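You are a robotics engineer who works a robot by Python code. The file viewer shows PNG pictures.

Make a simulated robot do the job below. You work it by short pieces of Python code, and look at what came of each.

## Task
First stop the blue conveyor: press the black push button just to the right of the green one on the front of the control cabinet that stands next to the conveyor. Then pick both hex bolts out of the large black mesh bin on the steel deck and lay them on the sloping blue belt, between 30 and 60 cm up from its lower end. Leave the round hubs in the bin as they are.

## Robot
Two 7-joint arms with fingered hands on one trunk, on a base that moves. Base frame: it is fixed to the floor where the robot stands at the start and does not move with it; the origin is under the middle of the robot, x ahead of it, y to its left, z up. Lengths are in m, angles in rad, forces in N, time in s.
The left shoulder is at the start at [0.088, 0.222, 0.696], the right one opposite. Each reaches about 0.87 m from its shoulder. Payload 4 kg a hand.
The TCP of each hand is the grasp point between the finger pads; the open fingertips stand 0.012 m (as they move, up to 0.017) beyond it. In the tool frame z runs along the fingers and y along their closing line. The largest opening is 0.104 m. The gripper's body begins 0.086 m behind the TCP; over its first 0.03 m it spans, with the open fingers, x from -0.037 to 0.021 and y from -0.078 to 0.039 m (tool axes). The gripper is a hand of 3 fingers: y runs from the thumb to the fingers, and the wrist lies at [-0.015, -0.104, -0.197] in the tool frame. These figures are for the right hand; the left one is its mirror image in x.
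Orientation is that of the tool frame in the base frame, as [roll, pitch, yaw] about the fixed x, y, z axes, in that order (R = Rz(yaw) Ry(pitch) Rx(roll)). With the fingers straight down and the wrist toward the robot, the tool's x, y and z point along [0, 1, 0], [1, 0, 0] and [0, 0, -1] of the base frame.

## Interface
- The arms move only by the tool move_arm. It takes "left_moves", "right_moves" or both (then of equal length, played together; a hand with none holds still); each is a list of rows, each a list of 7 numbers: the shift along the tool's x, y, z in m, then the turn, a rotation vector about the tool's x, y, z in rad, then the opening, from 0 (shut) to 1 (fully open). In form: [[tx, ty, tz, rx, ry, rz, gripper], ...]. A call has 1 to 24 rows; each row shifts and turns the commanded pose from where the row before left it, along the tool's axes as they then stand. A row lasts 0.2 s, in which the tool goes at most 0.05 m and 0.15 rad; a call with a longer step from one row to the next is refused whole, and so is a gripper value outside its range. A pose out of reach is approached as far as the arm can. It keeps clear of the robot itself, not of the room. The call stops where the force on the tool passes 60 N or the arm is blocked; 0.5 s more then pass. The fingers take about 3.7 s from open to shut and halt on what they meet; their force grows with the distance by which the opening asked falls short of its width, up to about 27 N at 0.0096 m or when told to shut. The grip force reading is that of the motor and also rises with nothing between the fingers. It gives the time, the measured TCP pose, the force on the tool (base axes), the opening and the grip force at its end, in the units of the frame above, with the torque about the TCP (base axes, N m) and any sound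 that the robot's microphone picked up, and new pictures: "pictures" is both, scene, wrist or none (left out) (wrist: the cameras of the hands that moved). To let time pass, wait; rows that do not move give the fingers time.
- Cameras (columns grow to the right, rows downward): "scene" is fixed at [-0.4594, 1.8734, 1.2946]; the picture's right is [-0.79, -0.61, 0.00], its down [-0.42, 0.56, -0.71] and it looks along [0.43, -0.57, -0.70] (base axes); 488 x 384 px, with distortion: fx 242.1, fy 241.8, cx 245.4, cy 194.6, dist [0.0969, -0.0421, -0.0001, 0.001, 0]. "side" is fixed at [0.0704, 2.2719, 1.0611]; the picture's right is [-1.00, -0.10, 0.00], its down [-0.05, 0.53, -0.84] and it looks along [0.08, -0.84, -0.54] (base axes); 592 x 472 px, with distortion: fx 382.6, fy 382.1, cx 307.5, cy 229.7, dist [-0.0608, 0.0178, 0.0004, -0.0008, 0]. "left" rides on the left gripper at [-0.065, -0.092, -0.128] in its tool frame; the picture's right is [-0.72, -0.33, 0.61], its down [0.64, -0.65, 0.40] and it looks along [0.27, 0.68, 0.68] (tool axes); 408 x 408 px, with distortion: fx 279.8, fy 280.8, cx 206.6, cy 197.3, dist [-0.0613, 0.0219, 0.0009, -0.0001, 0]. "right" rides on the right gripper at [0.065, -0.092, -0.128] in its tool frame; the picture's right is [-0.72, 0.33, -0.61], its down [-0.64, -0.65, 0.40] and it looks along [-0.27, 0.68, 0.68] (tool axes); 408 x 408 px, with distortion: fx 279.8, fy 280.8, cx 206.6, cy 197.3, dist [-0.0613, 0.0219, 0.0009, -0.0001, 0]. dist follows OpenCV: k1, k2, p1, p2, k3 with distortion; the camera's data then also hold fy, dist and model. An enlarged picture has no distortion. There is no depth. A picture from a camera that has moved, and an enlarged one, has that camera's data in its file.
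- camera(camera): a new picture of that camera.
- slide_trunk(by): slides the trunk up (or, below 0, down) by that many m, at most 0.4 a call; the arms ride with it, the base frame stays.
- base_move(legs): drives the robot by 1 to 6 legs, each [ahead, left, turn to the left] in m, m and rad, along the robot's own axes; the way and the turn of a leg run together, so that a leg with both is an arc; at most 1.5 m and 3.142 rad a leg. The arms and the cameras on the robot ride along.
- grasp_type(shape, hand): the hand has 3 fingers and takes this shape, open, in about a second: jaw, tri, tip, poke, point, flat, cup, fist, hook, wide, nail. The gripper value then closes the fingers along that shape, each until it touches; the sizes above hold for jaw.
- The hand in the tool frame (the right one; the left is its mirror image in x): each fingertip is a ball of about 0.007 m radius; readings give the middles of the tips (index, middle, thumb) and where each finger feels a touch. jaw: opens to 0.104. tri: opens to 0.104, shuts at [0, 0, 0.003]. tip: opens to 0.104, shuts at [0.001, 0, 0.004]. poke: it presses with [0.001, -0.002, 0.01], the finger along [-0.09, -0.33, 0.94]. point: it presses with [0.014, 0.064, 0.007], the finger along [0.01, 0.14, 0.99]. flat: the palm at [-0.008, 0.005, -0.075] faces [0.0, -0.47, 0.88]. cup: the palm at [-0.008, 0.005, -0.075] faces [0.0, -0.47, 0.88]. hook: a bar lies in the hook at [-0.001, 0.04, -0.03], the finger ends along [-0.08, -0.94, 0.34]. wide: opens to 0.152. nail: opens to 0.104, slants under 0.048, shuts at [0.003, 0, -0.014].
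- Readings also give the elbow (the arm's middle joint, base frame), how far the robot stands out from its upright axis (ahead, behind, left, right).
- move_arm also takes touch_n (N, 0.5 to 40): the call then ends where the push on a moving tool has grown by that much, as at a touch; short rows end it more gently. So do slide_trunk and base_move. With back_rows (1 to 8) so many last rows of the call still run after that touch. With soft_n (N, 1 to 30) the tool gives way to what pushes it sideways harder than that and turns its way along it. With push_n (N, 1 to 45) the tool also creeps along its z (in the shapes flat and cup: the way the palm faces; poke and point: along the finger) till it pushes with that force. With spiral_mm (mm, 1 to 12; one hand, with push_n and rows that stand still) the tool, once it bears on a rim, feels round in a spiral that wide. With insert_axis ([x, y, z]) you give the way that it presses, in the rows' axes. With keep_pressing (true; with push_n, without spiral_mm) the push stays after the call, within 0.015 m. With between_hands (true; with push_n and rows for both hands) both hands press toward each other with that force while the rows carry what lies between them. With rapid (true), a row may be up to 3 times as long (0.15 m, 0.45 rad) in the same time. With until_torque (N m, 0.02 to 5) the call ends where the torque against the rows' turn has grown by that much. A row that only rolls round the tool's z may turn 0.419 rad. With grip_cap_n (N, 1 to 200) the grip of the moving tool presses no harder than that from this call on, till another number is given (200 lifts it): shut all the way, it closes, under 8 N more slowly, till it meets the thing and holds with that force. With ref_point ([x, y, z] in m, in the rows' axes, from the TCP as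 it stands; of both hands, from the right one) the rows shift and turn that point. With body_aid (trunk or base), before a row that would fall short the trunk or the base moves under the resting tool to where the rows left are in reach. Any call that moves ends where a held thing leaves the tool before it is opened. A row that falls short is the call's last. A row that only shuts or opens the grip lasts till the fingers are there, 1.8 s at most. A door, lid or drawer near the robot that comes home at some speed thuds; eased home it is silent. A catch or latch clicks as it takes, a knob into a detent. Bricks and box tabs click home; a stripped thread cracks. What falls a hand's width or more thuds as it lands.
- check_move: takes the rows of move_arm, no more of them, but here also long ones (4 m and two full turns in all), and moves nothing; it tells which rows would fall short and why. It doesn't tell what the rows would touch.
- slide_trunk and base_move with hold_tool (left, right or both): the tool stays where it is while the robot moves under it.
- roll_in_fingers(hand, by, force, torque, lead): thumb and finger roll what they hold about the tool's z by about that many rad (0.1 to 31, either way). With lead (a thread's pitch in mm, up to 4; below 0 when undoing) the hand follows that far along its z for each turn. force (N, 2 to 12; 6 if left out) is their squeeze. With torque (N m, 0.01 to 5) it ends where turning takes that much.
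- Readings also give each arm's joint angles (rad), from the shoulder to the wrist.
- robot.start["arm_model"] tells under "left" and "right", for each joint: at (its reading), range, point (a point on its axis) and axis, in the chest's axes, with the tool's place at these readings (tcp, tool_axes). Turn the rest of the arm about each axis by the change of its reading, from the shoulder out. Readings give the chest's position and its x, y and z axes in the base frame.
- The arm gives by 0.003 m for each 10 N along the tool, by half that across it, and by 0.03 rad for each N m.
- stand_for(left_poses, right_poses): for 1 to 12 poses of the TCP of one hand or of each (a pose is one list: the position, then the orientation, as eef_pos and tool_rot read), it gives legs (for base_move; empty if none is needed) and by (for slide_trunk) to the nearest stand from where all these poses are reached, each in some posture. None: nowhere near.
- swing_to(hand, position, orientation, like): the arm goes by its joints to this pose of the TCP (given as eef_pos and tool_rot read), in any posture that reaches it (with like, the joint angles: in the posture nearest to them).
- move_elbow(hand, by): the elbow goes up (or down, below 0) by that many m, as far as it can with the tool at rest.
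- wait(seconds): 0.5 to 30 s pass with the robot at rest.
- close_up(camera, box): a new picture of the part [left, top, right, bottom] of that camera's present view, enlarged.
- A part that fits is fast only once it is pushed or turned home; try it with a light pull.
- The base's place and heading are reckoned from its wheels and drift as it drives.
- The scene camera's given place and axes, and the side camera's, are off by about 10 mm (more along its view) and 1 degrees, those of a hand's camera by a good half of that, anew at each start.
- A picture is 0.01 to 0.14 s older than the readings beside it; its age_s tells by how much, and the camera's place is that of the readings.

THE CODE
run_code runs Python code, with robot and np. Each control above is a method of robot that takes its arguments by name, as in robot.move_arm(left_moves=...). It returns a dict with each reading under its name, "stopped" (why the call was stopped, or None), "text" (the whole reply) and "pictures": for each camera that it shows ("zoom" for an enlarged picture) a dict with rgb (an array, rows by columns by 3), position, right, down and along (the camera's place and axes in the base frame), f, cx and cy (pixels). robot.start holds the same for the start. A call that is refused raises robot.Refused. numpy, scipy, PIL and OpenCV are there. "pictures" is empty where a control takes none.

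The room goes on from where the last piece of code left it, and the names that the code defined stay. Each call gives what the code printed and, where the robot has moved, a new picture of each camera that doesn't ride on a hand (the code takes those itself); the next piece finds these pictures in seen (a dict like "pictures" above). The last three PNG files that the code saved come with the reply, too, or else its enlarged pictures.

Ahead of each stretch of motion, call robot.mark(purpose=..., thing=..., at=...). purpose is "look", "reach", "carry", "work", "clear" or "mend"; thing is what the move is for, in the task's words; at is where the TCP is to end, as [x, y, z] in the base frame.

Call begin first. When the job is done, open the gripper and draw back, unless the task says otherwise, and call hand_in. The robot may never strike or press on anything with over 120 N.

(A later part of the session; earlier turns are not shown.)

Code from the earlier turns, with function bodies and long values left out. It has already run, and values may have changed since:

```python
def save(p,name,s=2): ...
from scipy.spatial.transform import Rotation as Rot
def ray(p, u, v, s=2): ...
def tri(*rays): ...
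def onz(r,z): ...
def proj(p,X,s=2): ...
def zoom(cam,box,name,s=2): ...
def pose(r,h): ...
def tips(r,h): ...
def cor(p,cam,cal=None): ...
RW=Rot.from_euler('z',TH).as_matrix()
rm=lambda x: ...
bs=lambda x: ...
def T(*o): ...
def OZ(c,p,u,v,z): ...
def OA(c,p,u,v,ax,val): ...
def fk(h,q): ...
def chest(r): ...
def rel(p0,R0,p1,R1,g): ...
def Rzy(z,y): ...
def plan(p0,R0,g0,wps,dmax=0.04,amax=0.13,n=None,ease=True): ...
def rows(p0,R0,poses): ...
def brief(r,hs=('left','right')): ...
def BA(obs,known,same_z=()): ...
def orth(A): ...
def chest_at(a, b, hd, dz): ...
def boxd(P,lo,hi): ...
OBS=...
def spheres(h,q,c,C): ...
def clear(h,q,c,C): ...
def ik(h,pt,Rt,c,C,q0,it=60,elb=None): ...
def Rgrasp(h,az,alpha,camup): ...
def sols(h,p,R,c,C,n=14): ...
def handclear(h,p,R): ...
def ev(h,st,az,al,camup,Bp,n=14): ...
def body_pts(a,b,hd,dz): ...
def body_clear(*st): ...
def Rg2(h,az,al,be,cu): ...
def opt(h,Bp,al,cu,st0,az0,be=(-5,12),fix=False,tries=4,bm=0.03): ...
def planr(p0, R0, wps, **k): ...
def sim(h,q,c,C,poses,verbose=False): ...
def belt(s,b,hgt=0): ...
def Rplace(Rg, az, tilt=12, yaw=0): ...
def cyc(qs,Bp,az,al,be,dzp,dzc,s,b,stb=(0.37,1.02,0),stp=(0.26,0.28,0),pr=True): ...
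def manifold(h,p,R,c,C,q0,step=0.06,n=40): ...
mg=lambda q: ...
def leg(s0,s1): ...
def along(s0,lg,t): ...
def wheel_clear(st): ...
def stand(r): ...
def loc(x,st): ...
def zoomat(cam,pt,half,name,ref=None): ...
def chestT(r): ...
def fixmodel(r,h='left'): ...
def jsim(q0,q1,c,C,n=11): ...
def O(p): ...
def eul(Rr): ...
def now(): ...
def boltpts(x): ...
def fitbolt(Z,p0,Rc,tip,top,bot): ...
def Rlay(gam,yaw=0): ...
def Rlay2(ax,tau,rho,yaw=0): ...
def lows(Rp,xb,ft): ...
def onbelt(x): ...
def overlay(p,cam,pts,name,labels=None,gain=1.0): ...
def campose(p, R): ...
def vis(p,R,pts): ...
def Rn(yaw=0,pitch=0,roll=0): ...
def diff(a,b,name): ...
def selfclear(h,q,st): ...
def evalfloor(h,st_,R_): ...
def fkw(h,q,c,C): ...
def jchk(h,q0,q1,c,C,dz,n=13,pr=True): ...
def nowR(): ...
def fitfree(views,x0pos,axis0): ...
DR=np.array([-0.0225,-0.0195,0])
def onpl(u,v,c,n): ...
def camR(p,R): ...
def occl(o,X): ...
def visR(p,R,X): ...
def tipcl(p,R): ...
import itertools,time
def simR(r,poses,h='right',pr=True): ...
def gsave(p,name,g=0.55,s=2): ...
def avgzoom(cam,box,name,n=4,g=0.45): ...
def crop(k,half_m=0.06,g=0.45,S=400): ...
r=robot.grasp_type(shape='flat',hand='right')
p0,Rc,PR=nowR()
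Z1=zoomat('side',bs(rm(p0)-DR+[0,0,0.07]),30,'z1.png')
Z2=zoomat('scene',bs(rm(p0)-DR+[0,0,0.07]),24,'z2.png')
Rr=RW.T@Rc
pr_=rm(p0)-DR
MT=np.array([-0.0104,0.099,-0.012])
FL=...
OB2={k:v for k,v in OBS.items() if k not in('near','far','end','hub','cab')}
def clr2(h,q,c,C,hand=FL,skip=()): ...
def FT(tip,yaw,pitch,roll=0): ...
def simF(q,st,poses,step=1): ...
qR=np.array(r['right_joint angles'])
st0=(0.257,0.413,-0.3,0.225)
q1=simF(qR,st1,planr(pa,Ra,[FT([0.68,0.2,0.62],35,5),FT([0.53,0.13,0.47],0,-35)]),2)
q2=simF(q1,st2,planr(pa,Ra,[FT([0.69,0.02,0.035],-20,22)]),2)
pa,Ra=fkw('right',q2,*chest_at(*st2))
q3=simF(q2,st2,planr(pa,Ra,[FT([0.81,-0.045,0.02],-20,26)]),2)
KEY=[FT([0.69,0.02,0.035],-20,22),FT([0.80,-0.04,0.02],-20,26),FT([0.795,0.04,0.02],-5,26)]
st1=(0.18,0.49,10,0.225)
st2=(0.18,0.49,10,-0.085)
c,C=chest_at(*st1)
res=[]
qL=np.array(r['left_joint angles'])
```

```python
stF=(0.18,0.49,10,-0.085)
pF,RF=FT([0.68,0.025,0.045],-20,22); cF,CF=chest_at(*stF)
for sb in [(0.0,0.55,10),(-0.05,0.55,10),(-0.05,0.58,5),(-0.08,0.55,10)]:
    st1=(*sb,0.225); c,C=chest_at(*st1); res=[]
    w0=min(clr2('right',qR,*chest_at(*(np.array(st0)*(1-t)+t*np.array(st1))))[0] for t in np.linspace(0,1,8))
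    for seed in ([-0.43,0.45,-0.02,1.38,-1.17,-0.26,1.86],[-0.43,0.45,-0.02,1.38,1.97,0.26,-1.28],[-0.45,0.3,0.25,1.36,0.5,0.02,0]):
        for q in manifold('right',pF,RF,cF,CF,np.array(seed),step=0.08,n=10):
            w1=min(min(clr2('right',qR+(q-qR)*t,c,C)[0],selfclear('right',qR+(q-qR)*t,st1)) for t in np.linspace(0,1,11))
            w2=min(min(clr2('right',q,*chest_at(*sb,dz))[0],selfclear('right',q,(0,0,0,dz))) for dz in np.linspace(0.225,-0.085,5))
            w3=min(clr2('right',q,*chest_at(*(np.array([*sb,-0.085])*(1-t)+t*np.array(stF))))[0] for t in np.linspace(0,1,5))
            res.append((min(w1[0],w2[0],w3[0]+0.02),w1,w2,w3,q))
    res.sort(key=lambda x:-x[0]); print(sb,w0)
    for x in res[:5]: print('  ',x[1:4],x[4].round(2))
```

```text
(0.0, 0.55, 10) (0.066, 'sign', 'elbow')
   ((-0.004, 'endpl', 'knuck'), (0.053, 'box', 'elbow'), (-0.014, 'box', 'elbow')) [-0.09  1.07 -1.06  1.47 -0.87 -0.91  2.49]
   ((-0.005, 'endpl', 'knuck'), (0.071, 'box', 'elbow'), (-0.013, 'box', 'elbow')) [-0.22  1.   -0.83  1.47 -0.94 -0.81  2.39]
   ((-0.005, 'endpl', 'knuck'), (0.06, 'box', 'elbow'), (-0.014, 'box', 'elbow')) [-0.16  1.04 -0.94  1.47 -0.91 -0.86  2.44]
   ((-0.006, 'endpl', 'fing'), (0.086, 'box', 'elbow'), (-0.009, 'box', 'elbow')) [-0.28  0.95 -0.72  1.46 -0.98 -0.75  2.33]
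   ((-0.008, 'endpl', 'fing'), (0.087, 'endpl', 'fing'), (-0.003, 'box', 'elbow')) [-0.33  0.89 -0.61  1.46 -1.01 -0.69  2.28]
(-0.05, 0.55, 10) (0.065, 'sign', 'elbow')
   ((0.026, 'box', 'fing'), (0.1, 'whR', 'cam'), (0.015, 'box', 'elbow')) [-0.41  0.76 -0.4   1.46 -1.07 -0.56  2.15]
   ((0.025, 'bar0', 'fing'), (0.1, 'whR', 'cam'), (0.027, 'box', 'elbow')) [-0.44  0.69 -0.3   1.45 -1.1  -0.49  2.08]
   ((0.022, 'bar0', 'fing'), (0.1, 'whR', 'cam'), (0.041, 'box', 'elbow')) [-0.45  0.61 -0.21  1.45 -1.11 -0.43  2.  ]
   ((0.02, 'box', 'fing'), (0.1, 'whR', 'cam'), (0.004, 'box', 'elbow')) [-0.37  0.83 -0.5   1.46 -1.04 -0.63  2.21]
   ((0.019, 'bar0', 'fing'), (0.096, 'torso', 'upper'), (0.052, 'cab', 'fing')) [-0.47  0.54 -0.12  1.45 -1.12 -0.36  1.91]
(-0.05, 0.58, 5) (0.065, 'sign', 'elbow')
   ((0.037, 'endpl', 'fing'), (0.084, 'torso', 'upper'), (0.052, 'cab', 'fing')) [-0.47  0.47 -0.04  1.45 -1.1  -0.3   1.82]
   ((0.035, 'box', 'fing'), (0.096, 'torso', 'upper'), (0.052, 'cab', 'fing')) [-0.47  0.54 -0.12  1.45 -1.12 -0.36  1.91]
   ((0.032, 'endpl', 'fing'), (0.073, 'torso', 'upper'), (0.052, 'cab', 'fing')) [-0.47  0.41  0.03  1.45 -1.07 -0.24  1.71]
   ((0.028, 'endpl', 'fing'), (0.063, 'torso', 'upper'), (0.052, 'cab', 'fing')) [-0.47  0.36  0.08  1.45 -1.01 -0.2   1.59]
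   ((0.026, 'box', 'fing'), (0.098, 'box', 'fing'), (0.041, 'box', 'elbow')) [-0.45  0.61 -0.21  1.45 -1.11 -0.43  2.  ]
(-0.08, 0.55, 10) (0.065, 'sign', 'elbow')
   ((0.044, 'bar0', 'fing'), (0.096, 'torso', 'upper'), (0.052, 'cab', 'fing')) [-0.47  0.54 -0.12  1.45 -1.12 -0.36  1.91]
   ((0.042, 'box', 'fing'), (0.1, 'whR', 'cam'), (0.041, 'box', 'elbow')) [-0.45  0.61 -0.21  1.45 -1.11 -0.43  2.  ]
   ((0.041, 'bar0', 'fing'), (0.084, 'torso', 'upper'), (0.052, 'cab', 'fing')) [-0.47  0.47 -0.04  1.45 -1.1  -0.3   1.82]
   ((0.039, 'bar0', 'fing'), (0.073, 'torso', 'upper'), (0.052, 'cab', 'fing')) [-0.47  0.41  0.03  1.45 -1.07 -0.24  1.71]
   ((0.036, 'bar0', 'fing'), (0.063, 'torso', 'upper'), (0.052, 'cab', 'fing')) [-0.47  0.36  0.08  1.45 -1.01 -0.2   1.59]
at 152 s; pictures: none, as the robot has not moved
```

```python
sb=(0.0,0.55,10); st1=(*sb,0.225); c,C=chest_at(*st1)
pF,RF=FT([0.68,0.025,0.05],-20,18)
pE=c+C@CF.T@(pF-cF); RE=C@CF.T@RF
pa,Ra=fkw('right',qR,c,C); print(pa+Ra@MT,pE+RE@MT)
PP=planr(pa,Ra,[FT([0.53,0.25,0.53],25,15),(pE,RE)]); print(len(PP))
q1=simF(qR,st1,PP,1)
for dz in np.linspace(0.225,-0.085,4): print(clr2('right',q1,*chest_at(*sb,dz))[0],selfclear('right',q1,(0,0,0,dz)))
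for t in np.linspace(0,1,5): print(clr2('right',q1,*chest_at(*(np.array([*sb,-0.085])*(1-t)+t*np.array(stF))))[0])
pa,Ra=fkw('right',q1,cF,CF); q2=simF(q1,stF,planr(pa,Ra,KEY),1)
# left hand up
pa,Ra=fkw('left',qL,c,C); q=qL
for p,R in planr(pa,Ra,[(pa+[-0.02,0.03,0.13],Ra)]): q,e=ik('left',p,R,c,C,q)
print(q.round(2),e,clear('left',q,cF,CF),tipcl(*fkw('left',q,cF,CF)))
```

```text
[0.595  0.4298 0.6485] [0.5   0.085 0.36 ]
17
[0.59  0.424 0.647] [ 0.41  0.77 -0.06  1.16  1.92 -1.64 -1.36] 0.0 (0.091, 'bar1', 'fing') (0.136, 'torso', 'upper') el [0.29 0.16 0.71] wr [0.61 0.16 0.71]
[0.579 0.411 0.641] [ 0.25  0.8   0.01  1.35  1.91 -1.51 -1.26] 0.0001 (0.089, 'bar0', 'fing') (0.146, 'torso', 'upper') el [0.25 0.14 0.71] wr [0.57 0.14 0.71]
[0.57  0.396 0.633] [ 0.11  0.83  0.07  1.51  1.88 -1.39 -1.18] 0.0 (0.084, 'bar0', 'fing') (0.153, 'torso', 'upper') el [0.21 0.12 0.7 ] wr [0.53 0.14 0.71]
[0.562 0.38  0.623] [-0.03  0.84  0.12  1.64  1.84 -1.27 -1.1 ] 0.0 (0.081, 'bar0', 'fing') (0.156, 'torso', 'upper') el [0.17 0.11 0.7 ] wr [0.49 0.13 0.71]
[0.555 0.362 0.611] [-0.16  0.83  0.17  1.75  1.78 -1.16 -1.04] 0.0 (0.083, 'bar0', 'fing') (0.156, 'torso', 'upper') el [0.13 0.1  0.7 ] wr [0.45 0.13 0.71]
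[0.548 0.343 0.597] [-0.27  0.82  0.21  1.83  1.71 -1.05 -0.97] 0.0 (0.077, 'sign', 'wrist') (0.154, 'torso', 'upper') el [0.1 0.1 0.7] wr [0.42 0.12 0.7 ]
[0.542 0.323 0.582] [-0.37  0.79  0.23  1.9   1.62 -0.94 -0.89] 0.0 (0.073, 'sign', 'wrist') (0.149, 'torso', 'upper') el [0.06 0.1  0.7 ] wr [0.38 0.13 0.69]
[0.537 0.302 0.567] [-0.46  0.77  0.25  1.96  1.51 -0.84 -0.81] 0.0 (0.076, 'sign', 'wrist') (0.143, 'torso', 'upper') el [0.04 0.11 0.7 ] wr [0.36 0.13 0.68]
[0.534 0.28  0.551] [-0.52  0.73  0.25  2.    1.37 -0.75 -0.7 ] 0.0 (0.081, 'endpl', 'fing') (0.135, 'torso', 'upper') el [0.01 0.11 0.7 ] wr [0.33 0.13 0.67]
[0.531 0.257 0.534] [-0.57  0.68  0.24  2.02  1.21 -0.68 -0.58] 0.0 (0.072, 'endpl', 'fing') (0.125, 'torso', 'upper') el [-0.    0.12  0.7 ] wr [0.31 0.14 0.66]
[0.528 0.231 0.518] [-0.59  0.6   0.25  2.02  1.06 -0.64 -0.48] 0.0 (0.066, 'endpl', 'fing') (0.11, 'torso', 'upper') el [-0.02  0.14  0.69] wr [0.3  0.14 0.64]
[0.524 0.205 0.497] [-0.6   0.5   0.26  1.98  0.94 -0.59 -0.42] 0.0 (0.063, 'endpl', 'fing') (0.091, 'torso', 'upper') el [-0.03  0.17  0.68] wr [0.28 0.15 0.62]
[0.52  0.179 0.471] [-0.59  0.39  0.27  1.93  0.83 -0.54 -0.38] 0.0 (0.067, 'endpl', 'fing') (0.07, 'torso', 'upper') el [-0.04  0.2   0.66] wr [0.27 0.15 0.59]
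[0.514 0.152 0.442] [-0.56  0.28  0.3   1.85  0.73 -0.48 -0.35] 0.0 (0.073, 'endpl', 'fing') (0.045, 'torso', 'elbow') el [-0.04  0.23  0.64] wr [0.27 0.16 0.56]
[0.509 0.125 0.411] [-0.52  0.18  0.34  1.74  0.64 -0.4  -0.33] 0.0 (0.078, 'endpl', 'fing') (0.021, 'torso', 'elbow') el [-0.03  0.26  0.63] wr [0.26 0.16 0.53]
[0.503 0.098 0.377] [-0.45  0.1   0.41  1.62  0.56 -0.32 -0.31] 0.0001 (0.084, 'endpl', 'fing') (0.006, 'torso', 'elbow') el [-0.01  0.28  0.62] wr [0.26 0.16 0.49]
[0.5   0.085 0.36 ] [-0.41  0.06  0.45  1.54  0.53 -0.27 -0.31] 0.0 (0.087, 'endpl', 'fing') (0.002, 'torso', 'elbow') el [0.   0.3  0.61] wr [0.26 0.17 0.47]
(0.087, 'endpl', 'fing') (0.002, 'torso', 'elbow')
(0.093, 'endpl', 'fing') (0.002, 'torso', 'elbow')
(0.11, 'box', 'fing') (0.002, 'torso', 'elbow')
(0.11, 'box', 'fing') (0.002, 'torso', 'elbow')
(0.11, 'box', 'fing')
(0.098, 'box', 'fing')
(0.096, 'box', 'fing')
(0.087, 'box', 'flange')
(0.052, 'cab', 'fing')
[0.686 0.022 0.038] [-0.39  0.11  0.39  1.43  0.59 -0.14 -0.32] 0.0001 (0.046, 'cab', 'fing') (0.015, 'torso', 'elbow') el [0.19 0.22 0.3 ] wr [0.44 0.11 0.14]
[0.71  0.009 0.029] [-0.32  0.2   0.34  1.29  0.64 -0.03 -0.3 ] 0.0001 (0.023, 'cab', 'fing') (0.033, 'legR', 'elbow') el [0.22 0.2  0.3 ] wr [0.46 0.09 0.12]
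[ 0.748 -0.011  0.023] [-0.21  0.31  0.27  1.11  0.69  0.04 -0.26] 0.0 (0.006, 'cab', 'fing') (0.045, 'legR', 'elbow') el [0.26 0.17 0.3 ] wr [0.5  0.07 0.11]
[ 0.783 -0.03   0.02 ] [-0.09  0.42  0.15  0.91  0.74  0.13 -0.18] 0.0 (-0.006, 'cab', 'fing') (0.073, 'legR', 'elbow') el [0.31 0.15 0.31] wr [0.53 0.06 0.1 ]
[ 0.8  -0.04  0.02] [-0.01  0.48  0.05  0.77  0.76  0.21 -0.09] 0.0001 (-0.01, 'cab', 'knuck') (0.088, 'legR', 'elbow') el [0.34 0.14 0.32] wr [0.55 0.05 0.1 ]
[ 0.803 -0.022  0.02 ] [-0.02  0.57 -0.13  0.76  0.74  0.27  0.05] 0.0001 (-0.009, 'cab', 'knuck') (0.106, 'torso', 'upper') el [0.34 0.12 0.33] wr [0.55 0.04 0.1 ]
[0.8   0.016 0.02 ] [-0.05  0.6  -0.23  0.83  0.71  0.29  0.1 ] 0.0 (-0.005, 'cab', 'fing') (0.111, 'torso', 'upper') el [0.33 0.11 0.33] wr [0.54 0.05 0.1 ]
[0.795 0.04  0.02 ] [-0.08  0.61 -0.26  0.89  0.7   0.29  0.1 ] 0.0 (-0.002, 'cab', 'fing') (0.112, 'torso', 'upper') el [0.32 0.11 0.33] wr [0.53 0.06 0.1 ]
[ 1.85  1.4  -0.66  1.89  1.28 -1.81  0.93] 1.7614728854084499e-06 ((0.146, 'chN14', 'knuck'), array([0.3359, 0.9902, 0.7668])) (0.086, 'chN14', 'tips')
at 152 s; pictures: none, as the robot has not moved
```

```python
L=leg(stand(r),(0.0+DR[0],0.55+DR[1],10)); print(L)
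r=robot.base_move(legs=[L]); brief(r); print(stand(r), r['right_fingertips'])
p0,Rc,PR=nowR(); save(PR,'right.png')
tp=tips(r,'right'); print([rm(t) for t in tp])
Z1=zoomat('side',bs(rm(tp[1])-DR+[0,0,0.03]),30,'z1.png'); Z2=zoomat('scene',bs(rm(tp[1])-DR+[0,0,0.03]),24,'z2.png')
```

```text
[-0.244801849549757, 0.1581432584525576, 0.18004517697793027]
t 154.1 stopped None base [-0.2519, 0.4704, 0.64] trunk [-0.326, 0.614]
left room [0.423  0.8336 1.0536] F [-0.4, 0.2, 0.5] w 0.0663 0.0 elbow [0.1287 1.047  1.0407] q [1.593, 1.466, -0.707, 2.239, 1.183, -1.667, 1.222]
right room [0.5603 0.3315 0.609 ] F [1.0, 0.1, 0.3] w 0.0 0.1 elbow [0.302  0.1559 0.7276] q [0.501, 0.747, -0.091, 1.035, 1.915, -1.702, -1.426]
(np.float64(-0.015542514400696102), np.float64(0.5333743528199534), np.float64(10.169298888372689)) [[0.0116, 0.0974, -0.0245], [-0.0112, 0.106, -0.0193], [0.0393, 0.0567, -0.0471]]
[array([0.5521, 0.4025, 0.6806]), array([0.5736, 0.4146, 0.6772]), array([0.5291, 0.3535, 0.6833])]
at 154 s; pictures: scene, side, right.png, z1.png, z2.png
```

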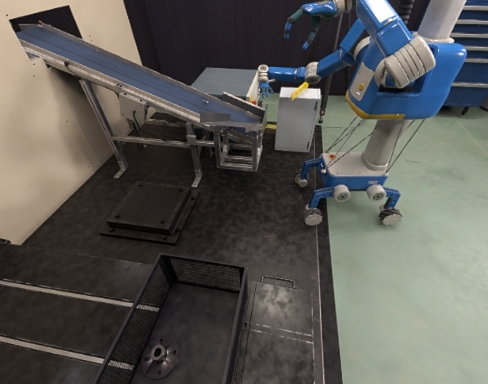

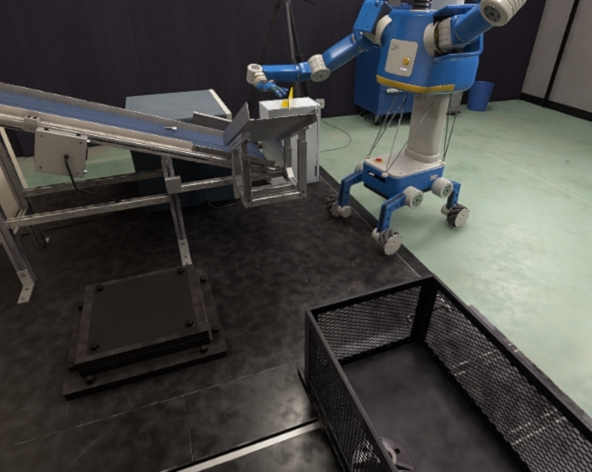

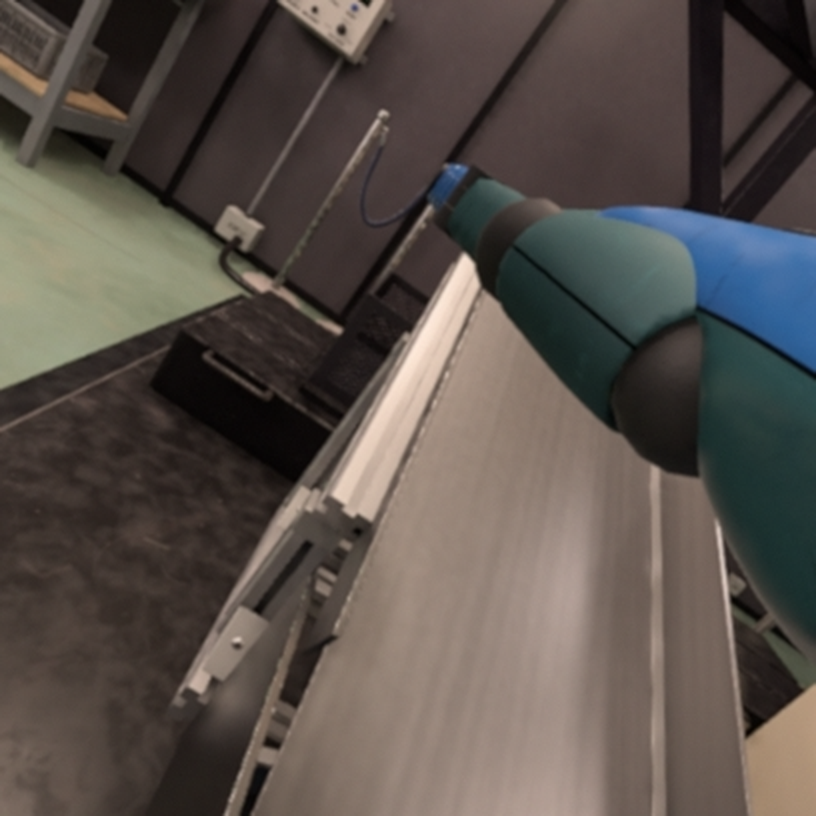

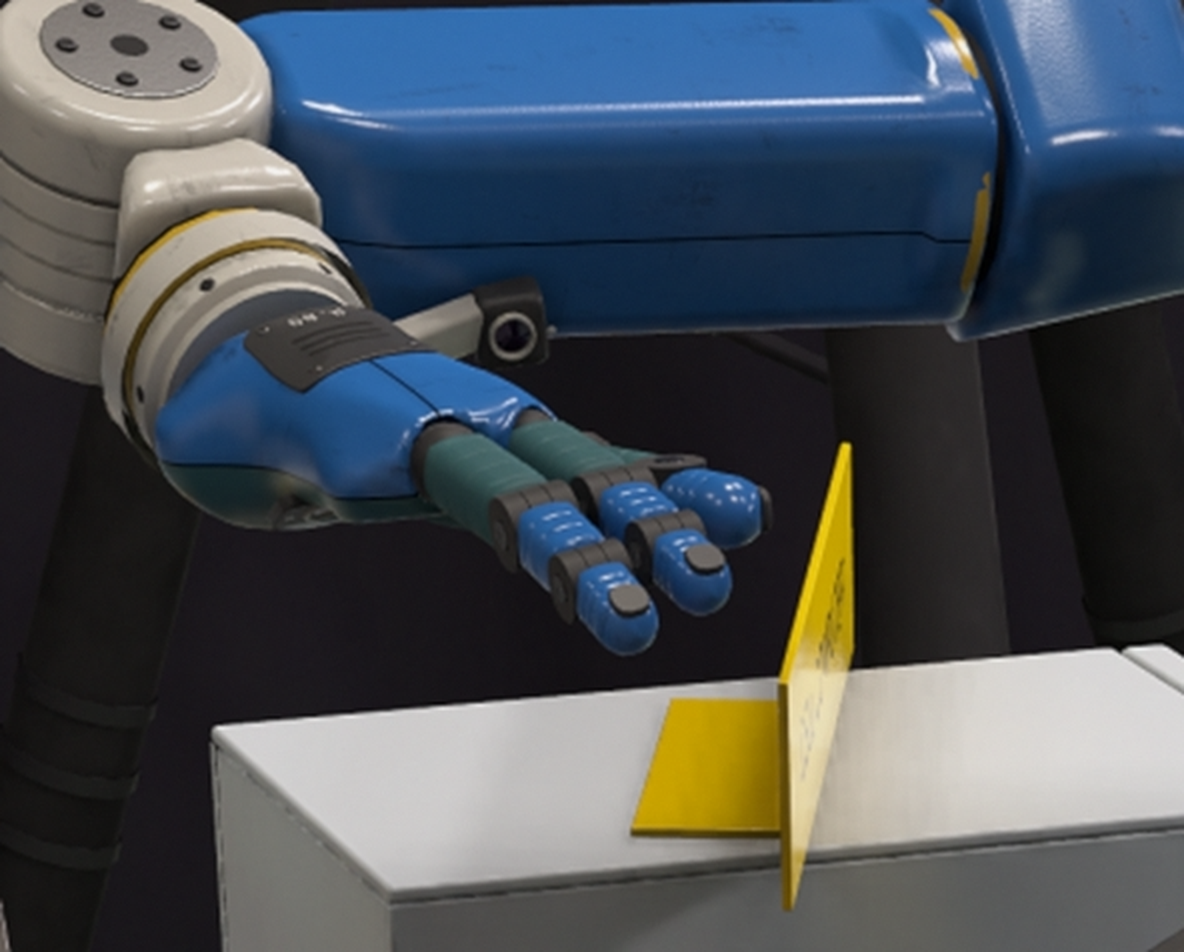

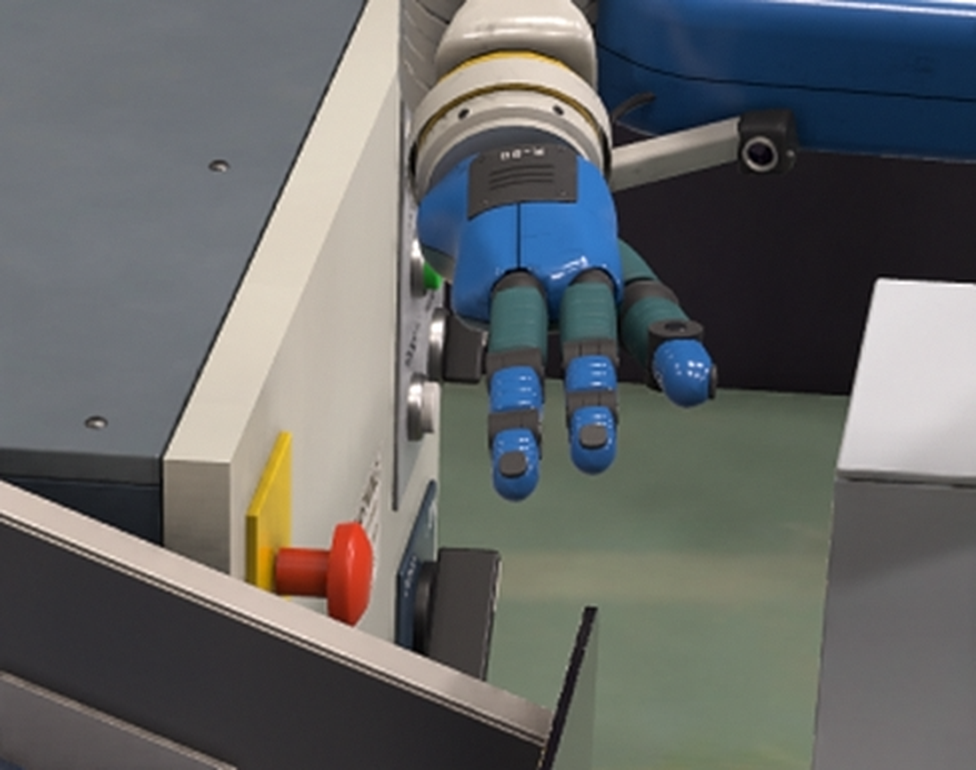

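```python
ti,e1=T(('side',Z1,699,582),('scene',Z2,593,452)); tm,e2=T(('side',Z1,626,622),('scene',Z2,515,478))
print(rm(tp[0])-ti,e1,rm(tp[1])-tm,e2)
DR=(rm(tp[0])-ti+rm(tp[1])-tm)/2; DZ_=DR[2]; DR[2]=0
Rr=RW.T@Rc; pr_=rm(p0)-DR
for nm,(a,b) in dict(mMCPtop=((445,428),(519,280)),iMCPtop=((537,413),(589,277)),mPIPtop=((540,494),(516,360)),iPIPtop=((620,474),(589,350)),mDIPtop=((594,553),(514,421)),lens=((512,334),(760,153))).items():
    x,e=T(('side',Z1,*a),('scene',Z2,*b)); print(nm,(Rr.T@(x-pr_)).round(4),e)
MT=np.array([-0.0112,0.106,-0.0193]); IT=np.array([0.0116,0.0974,-0.0245])
FL=np.array([[*MT,0.008],[*IT,0.008],[0.0393,0.0567,-0.0471,0.01],[-0.011,0.070,-0.052,0.0105],[0.012,0.064,-0.054,0.0105],[0.028,0.01,-0.07,0.014]])
def simT(r,poses,step=1,q=None,skip=()):
    c,C=chestT(r); q=np.array(r['right_joint angles']) if q is None else q; dz=c[2]-0.6886
    for i,(p,R,g) in enumerate(poses):
        p=rm(p)-DR; R=RW.T@R
        q,e=ik('right',p,R,c,C,q); cl,pts=clr2('right',q,c,C,FL,skip)
        if i%step==0 or i==len(poses)-1: print((p+R@MT).round(3),q.round(2),round(e,4),cl,selfclear('right',q,(0,0,0,dz)),'el',pts[3].round(2),'wr',pts[5].round(2))
    return q
def FW(tip,yaw,pitch,roll=0,g=1): p,R=FT(tip,yaw,pitch,roll); return (O(p),RW@R,g)
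poses=plan(p0,Rc,1,[FW([0.53,0.25,0.55],25,15),FW([0.505,0.075,0.375],-20,16)])
simT(r,poses)
pl,Rl,PL=now(); posl=plan(pl,Rl,0.65,[(pl+bs([-0.02,0.03,0.13]),Rl,0.65)],n=len(poses))
rw=rows(p0,Rc,poses); lw=rows(pl,Rl,posl)
print(robot.check_move(right_moves=rw,left_moves=lw)['text'])
```

```text
[-0.017  -0.0069 -0.0009] [0.0001, 0.0001] [-0.0167 -0.0083 -0.0006] [0.0001, 0.0001]
mMCPtop [-0.0108  0.0385 -0.0867] [0.0003, 0.0003]
iMCPtop [ 0.0107  0.0399 -0.0846] [0.0001, 0.0001]
mPIPtop [-0.0101  0.0811 -0.0567] [0.0002, 0.0002]
iPIPtop [ 0.0114  0.0752 -0.058 ] [0.0001, 0.0001]
mDIPtop [-0.0103  0.1018 -0.0365] [0.0002, 0.0002]
lens [ 0.0605 -0.0937 -0.1399] [0.0, 0.0]
[0.585 0.417 0.675] [ 0.39  0.78 -0.04  1.2   1.93 -1.63 -1.35] 0.0 (0.115, 'bar1', 'fing') (0.138, 'torso', 'upper') el [0.28 0.15 0.72] wr [0.61 0.15 0.72]
[0.575 0.406 0.669] [ 0.23  0.81  0.02  1.39  1.92 -1.5  -1.25] 0.0001 (0.111, 'sign', 'fore') (0.148, 'torso', 'upper') el [0.24 0.12 0.71] wr [0.56 0.14 0.73]
[0.566 0.393 0.661] [ 0.09  0.83  0.08  1.55  1.89 -1.38 -1.16] 0.0 (0.107, 'sign', 'fore') (0.154, 'torso', 'upper') el [0.2  0.11 0.71] wr [0.52 0.13 0.73]
[0.558 0.378 0.65 ] [-0.05  0.84  0.14  1.68  1.84 -1.26 -1.08] 0.0 (0.107, 'bar0', 'fing') (0.157, 'torso', 'upper') el [0.16 0.1  0.7 ] wr [0.48 0.12 0.73]
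[0.551 0.362 0.637] [-0.18  0.84  0.18  1.79  1.77 -1.15 -1.01] 0.0 (0.094, 'sign', 'wrist') (0.157, 'torso', 'upper') el [0.12 0.09 0.7 ] wr [0.44 0.12 0.72]
[0.545 0.344 0.622] [-0.29  0.82  0.22  1.88  1.69 -1.04 -0.93] 0.0 (0.087, 'sign', 'wrist') (0.154, 'torso', 'upper') el [0.09 0.09 0.71] wr [0.41 0.12 0.71]
[0.54  0.324 0.606] [-0.39  0.8   0.24  1.95  1.6  -0.94 -0.85] 0.0 (0.084, 'sign', 'wrist') (0.149, 'torso', 'upper') el [0.06 0.09 0.71] wr [0.38 0.12 0.71]
[0.535 0.303 0.59 ] [-0.48  0.77  0.25  2.    1.48 -0.84 -0.76] 0.0 (0.087, 'sign', 'wrist') (0.143, 'torso', 'upper') el [0.03 0.09 0.71] wr [0.35 0.13 0.7 ]
[0.532 0.281 0.573] [-0.54  0.73  0.25  2.04  1.34 -0.76 -0.65] 0.0 (0.094, 'sign', 'wrist') (0.135, 'torso', 'upper') el [0.01 0.1  0.71] wr [0.33 0.13 0.68]
[0.53  0.257 0.555] [-0.58  0.67  0.24  2.06  1.16 -0.7  -0.53] 0.0 (0.086, 'endpl', 'fing') (0.124, 'torso', 'upper') el [-0.01  0.11  0.7 ] wr [0.31 0.14 0.67]
[0.529 0.232 0.538] [-0.6   0.59  0.24  2.05  1.01 -0.66 -0.43] 0.0 (0.075, 'endpl', 'fing') (0.108, 'torso', 'upper') el [-0.02  0.13  0.69] wr [0.3  0.14 0.65]
[0.526 0.204 0.516] [-0.61  0.49  0.25  2.02  0.88 -0.63 -0.36] 0.0 (0.066, 'endpl', 'fing') (0.089, 'torso', 'upper') el [-0.03  0.16  0.68] wr [0.28 0.15 0.63]
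[0.523 0.176 0.489] [-0.6   0.39  0.27  1.96  0.77 -0.58 -0.31] 0.0 (0.064, 'endpl', 'fing') (0.068, 'torso', 'upper') el [-0.04  0.19  0.66] wr [0.27 0.15 0.6 ]
[0.518 0.148 0.459] [-0.57  0.28  0.3   1.88  0.66 -0.53 -0.28] 0.0 (0.069, 'endpl', 'fing') (0.043, 'torso', 'elbow') el [-0.04  0.22  0.65] wr [0.27 0.15 0.57]
[0.513 0.118 0.427] [-0.52  0.18  0.34  1.78  0.56 -0.47 -0.25] 0.0 (0.074, 'endpl', 'fing') (0.019, 'torso', 'elbow') el [-0.03  0.25  0.63] wr [0.27 0.15 0.54]
[0.508 0.089 0.393] [-0.46  0.09  0.41  1.65  0.47 -0.39 -0.23] 0.0001 (0.079, 'endpl', 'fing') (0.004, 'torso', 'elbow') el [-0.01  0.28  0.62] wr [0.27 0.16 0.51]
[0.505 0.075 0.375] [-0.41  0.05  0.46  1.58  0.43 -0.35 -0.22] 0.0 (0.082, 'endpl', 'fing') (0.0, 'torso', 'elbow') el [0.   0.29 0.61] wr [0.27 0.16 0.49]
every row is in reach
left fingertips at the last pose, as now bent (base frame): [[0.006, 0.976, 1.199], [-0.006, 0.988, 1.199], [-0.048, 0.928, 1.161]]
right fingertips at the last pose, as now bent (base frame): [[0.393, 0.3, 0.379], [0.406, 0.278, 0.376], [0.344, 0.322, 0.389]]
at 154 s; pictures: scene, side
```

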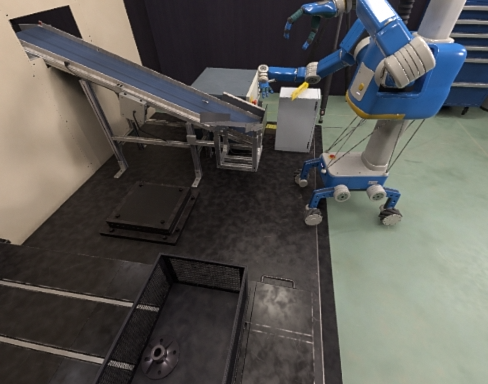

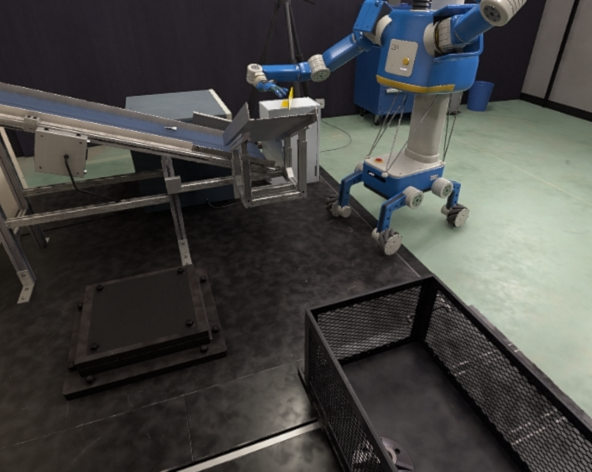

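```python
r=robot.move_arm(right_moves=rw,left_moves=lw); brief(r); print(r['right_fingertips'])
p0,Rc,PR=nowR(); save(PR,'right.png')
tp=tips(r,'right'); print([rm(t)-DR for t in tp])
Z2=zoomat('scene',bs(rm(tp[1])-DR+[-0.1,0.03,0.03]),30,'z2.png')
```

```text
t 158.6 stopped None base [-0.2518, 0.4705, 0.64] trunk [-0.326, 0.614]
left room [0.4029 0.8645 1.1831] F [0.4, -0.5, -0.1] w 0.0663 0.1 elbow [0.1376 1.0298 1.0784] q [1.829, 1.393, -0.649, 1.885, 1.269, -1.813, 0.922]
right room [0.3989 0.1112 0.3276] F [0.6, -0.4, -0.4] w 0.0 0.0 elbow [-0.0119  0.271   0.6077] q [-0.419, 0.075, 0.428, 1.573, 0.367, -0.351, -0.136]
[[0.0116, 0.0974, -0.0245], [-0.0112, 0.106, -0.0193], [0.0393, 0.0567, -0.0471]]
[array([0.5016, 0.1001, 0.3776]), array([0.503 , 0.0753, 0.3749]), array([0.4685, 0.1416, 0.3883])]
at 159 s; pictures: scene, side, right.png, z2.png
```

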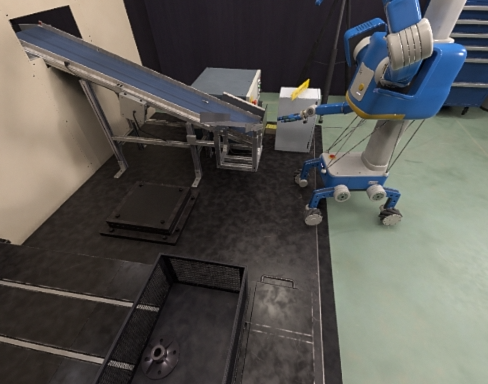

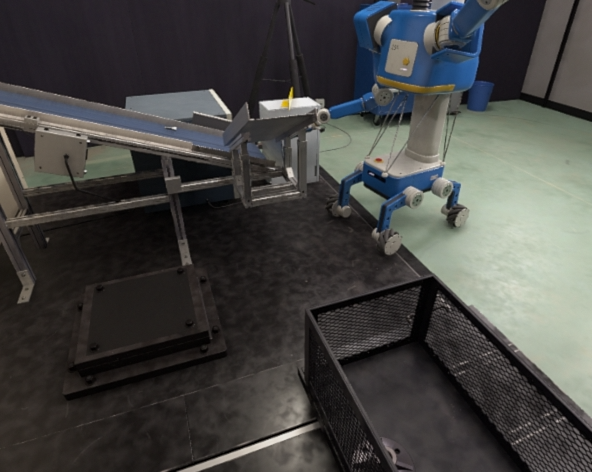

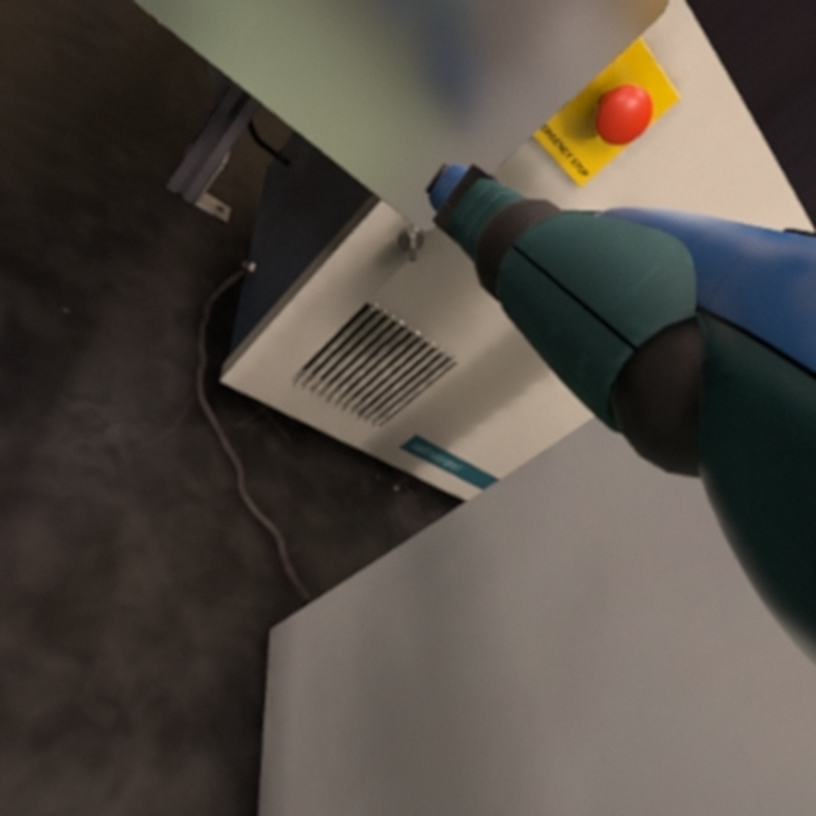

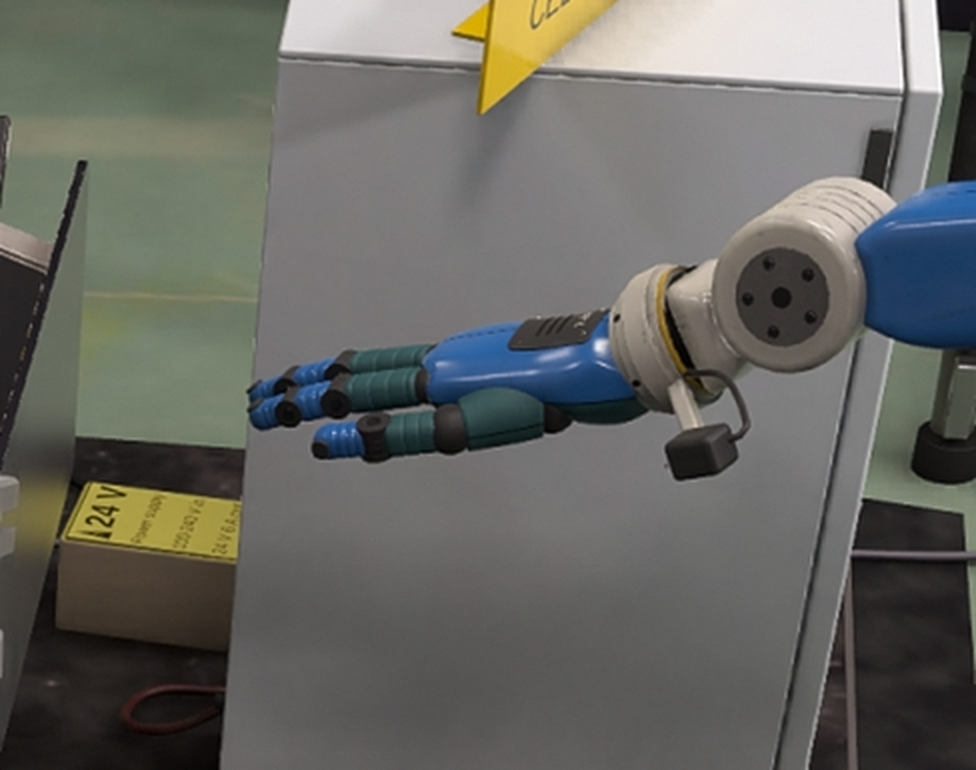

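```python
Z1=zoom('side',[330,70,490,260],'z1.png'); Z2=zoom('scene',[290,130,410,230],'z2.png')
```

```text
at 159 s; pictures: z1.png, z2.png
```

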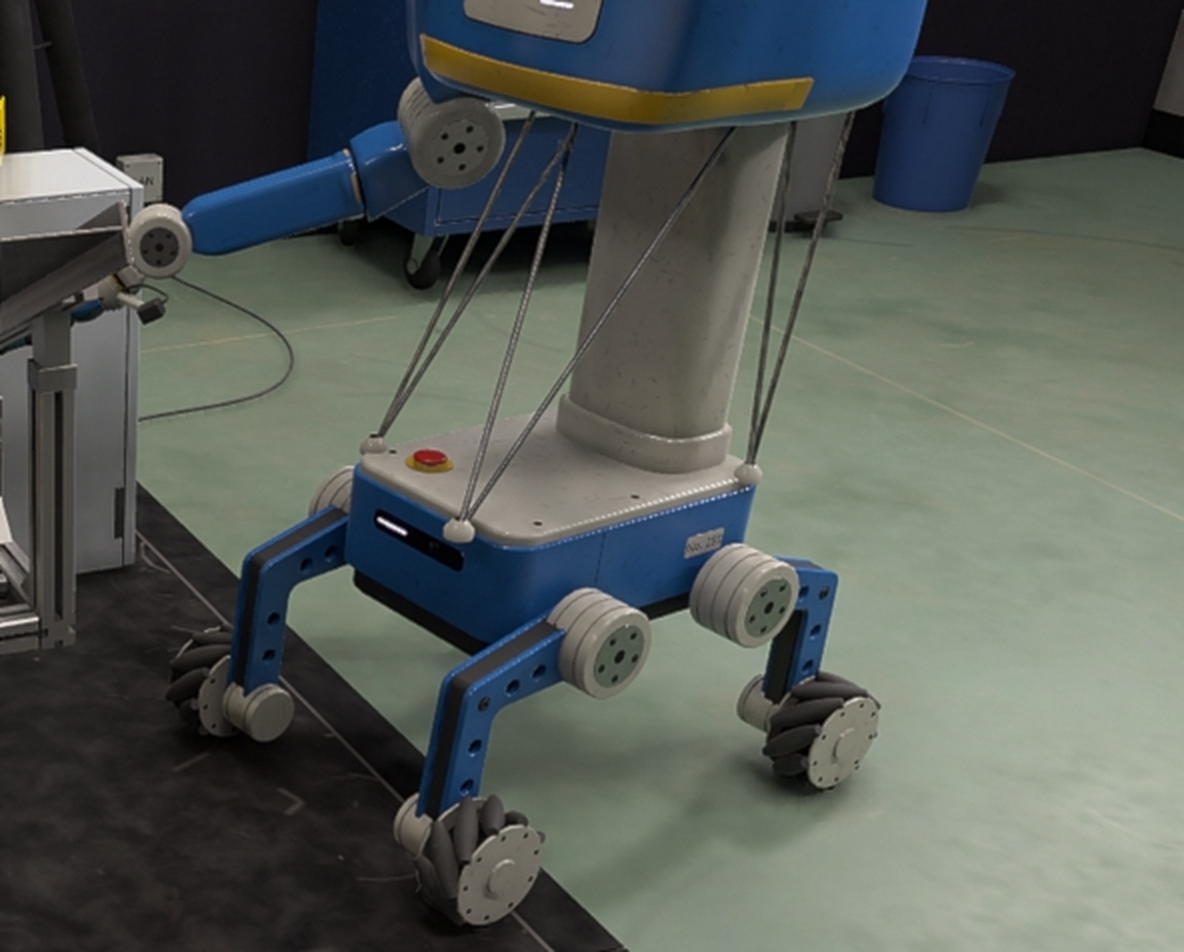

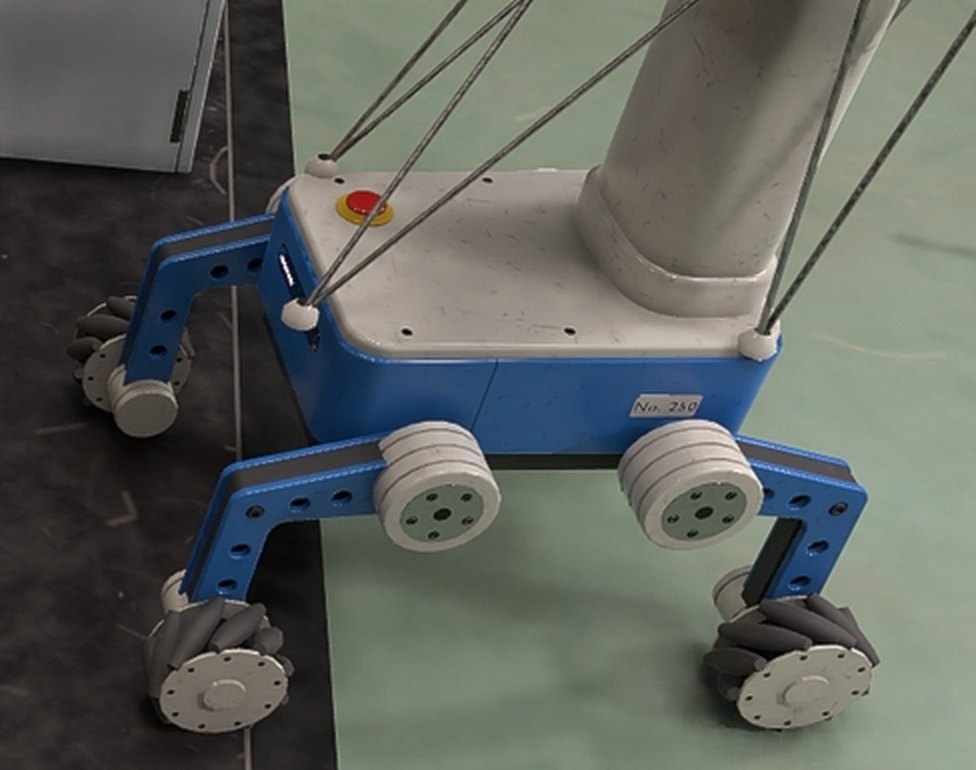

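```python
st=stand(r); Cz=Rot.from_euler('z',st[2],degrees=True).as_matrix(); o_=np.array([st[0],st[1],0])-DR
for nm,a,b in [('hipF',(620,657),(443,514)),('hipR',(768,608),(703,513)),('wheelF',(503,880),(224,695))]:
    x,e=T(('side',Z1,*a),('scene',Z2,*b)); print(nm,(Cz.T@(x-o_)).round(3),e)
el=rm(r['right_elbow'])-DR; print('elbow',(Cz.T@(el-o_)).round(3))
c,C=chestT(r); q=np.array(r['right_joint angles']); _,_,pts,axs=fk('right',q); ax4=C@axs[3]; print(Cz.T@ax4)
o,dd=ray(cor(Z1,'side'),459,149); x,e=tri((o,dd),(bs(el),bs(ax4))); print('elbow face',(Cz.T@(rm(x)-o_)).round(3),e,np.linalg.norm(rm(x)-el))
print('elbow radius',45/2/Z1['f']*((x-o)@Z1['along']),'hip radius',45/2/Z1['f']*((bs([0.05,0.75,0.25])-o)@Z1['along']))
```

```text
hipF [0.088 0.193 0.245] [0.0003, 0.0003]
hipR [-0.116  0.189  0.241] [0.0001, 0.0001]
wheelF [0.233 0.227 0.065] [0.0011, 0.0011]
elbow [-0.043 -0.259  0.608]
[-0.4605 -0.8525  0.2475]
elbow face [-0.029 -0.231  0.601] [0.0016, 0.0016] 0.03200141799841205
elbow radius 0.04572952372986946 hip radius 0.04161294788780556
at 159 s; pictures: none, as the robot has not moved
```

```python
r=robot.slide_trunk(by=-0.31); brief(r)
p0,Rc,PR=nowR(); gsave(PR,'right.png',0.7)
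tp=tips(r,'right'); print([rm(t)-DR for t in tp], rm(PR['position'])-DR)
def zr(pt,half,name,g=0.5,n=2):
    u,v=proj(cor(PR,'right'),O(pt),1)[0]; u=np.clip(u,half,408-half); v=np.clip(v,half,408-half)
    return avgzoom('right',[int(u-half),int(v-half),int(u+half),int(v+half)],name,n=n,g=g)
ZU1=zr([0.8,0.0,0.018],35,'zu.png'); DU1=DR.copy()
```

```text
t 162.2 stopped None base [-0.2518, 0.4705, 0.64] trunk [-0.062, 0.878]
left room [0.4033 0.8641 0.919 ] F [0.6, 0.7, 0.8] w 0.0663 0.0 elbow [0.1344 1.0294 0.8141] q [1.843, 1.403, -0.661, 1.888, 1.283, -1.81, 0.927]
right room [0.4002 0.1095 0.0651] F [0.7, -0.2, 1.3] w 0.0 0.1 elbow [-0.0158  0.2713  0.3486] q [-0.429, 0.077, 0.428, 1.58, 0.38, -0.349, -0.143]
[array([0.5029, 0.0984, 0.1151]), array([0.5043, 0.0737, 0.1124]), array([0.4698, 0.1399, 0.1258])] [0.3232 0.2197 0.164 ]
at 162 s; pictures: scene, side, right.png, zu.png
```

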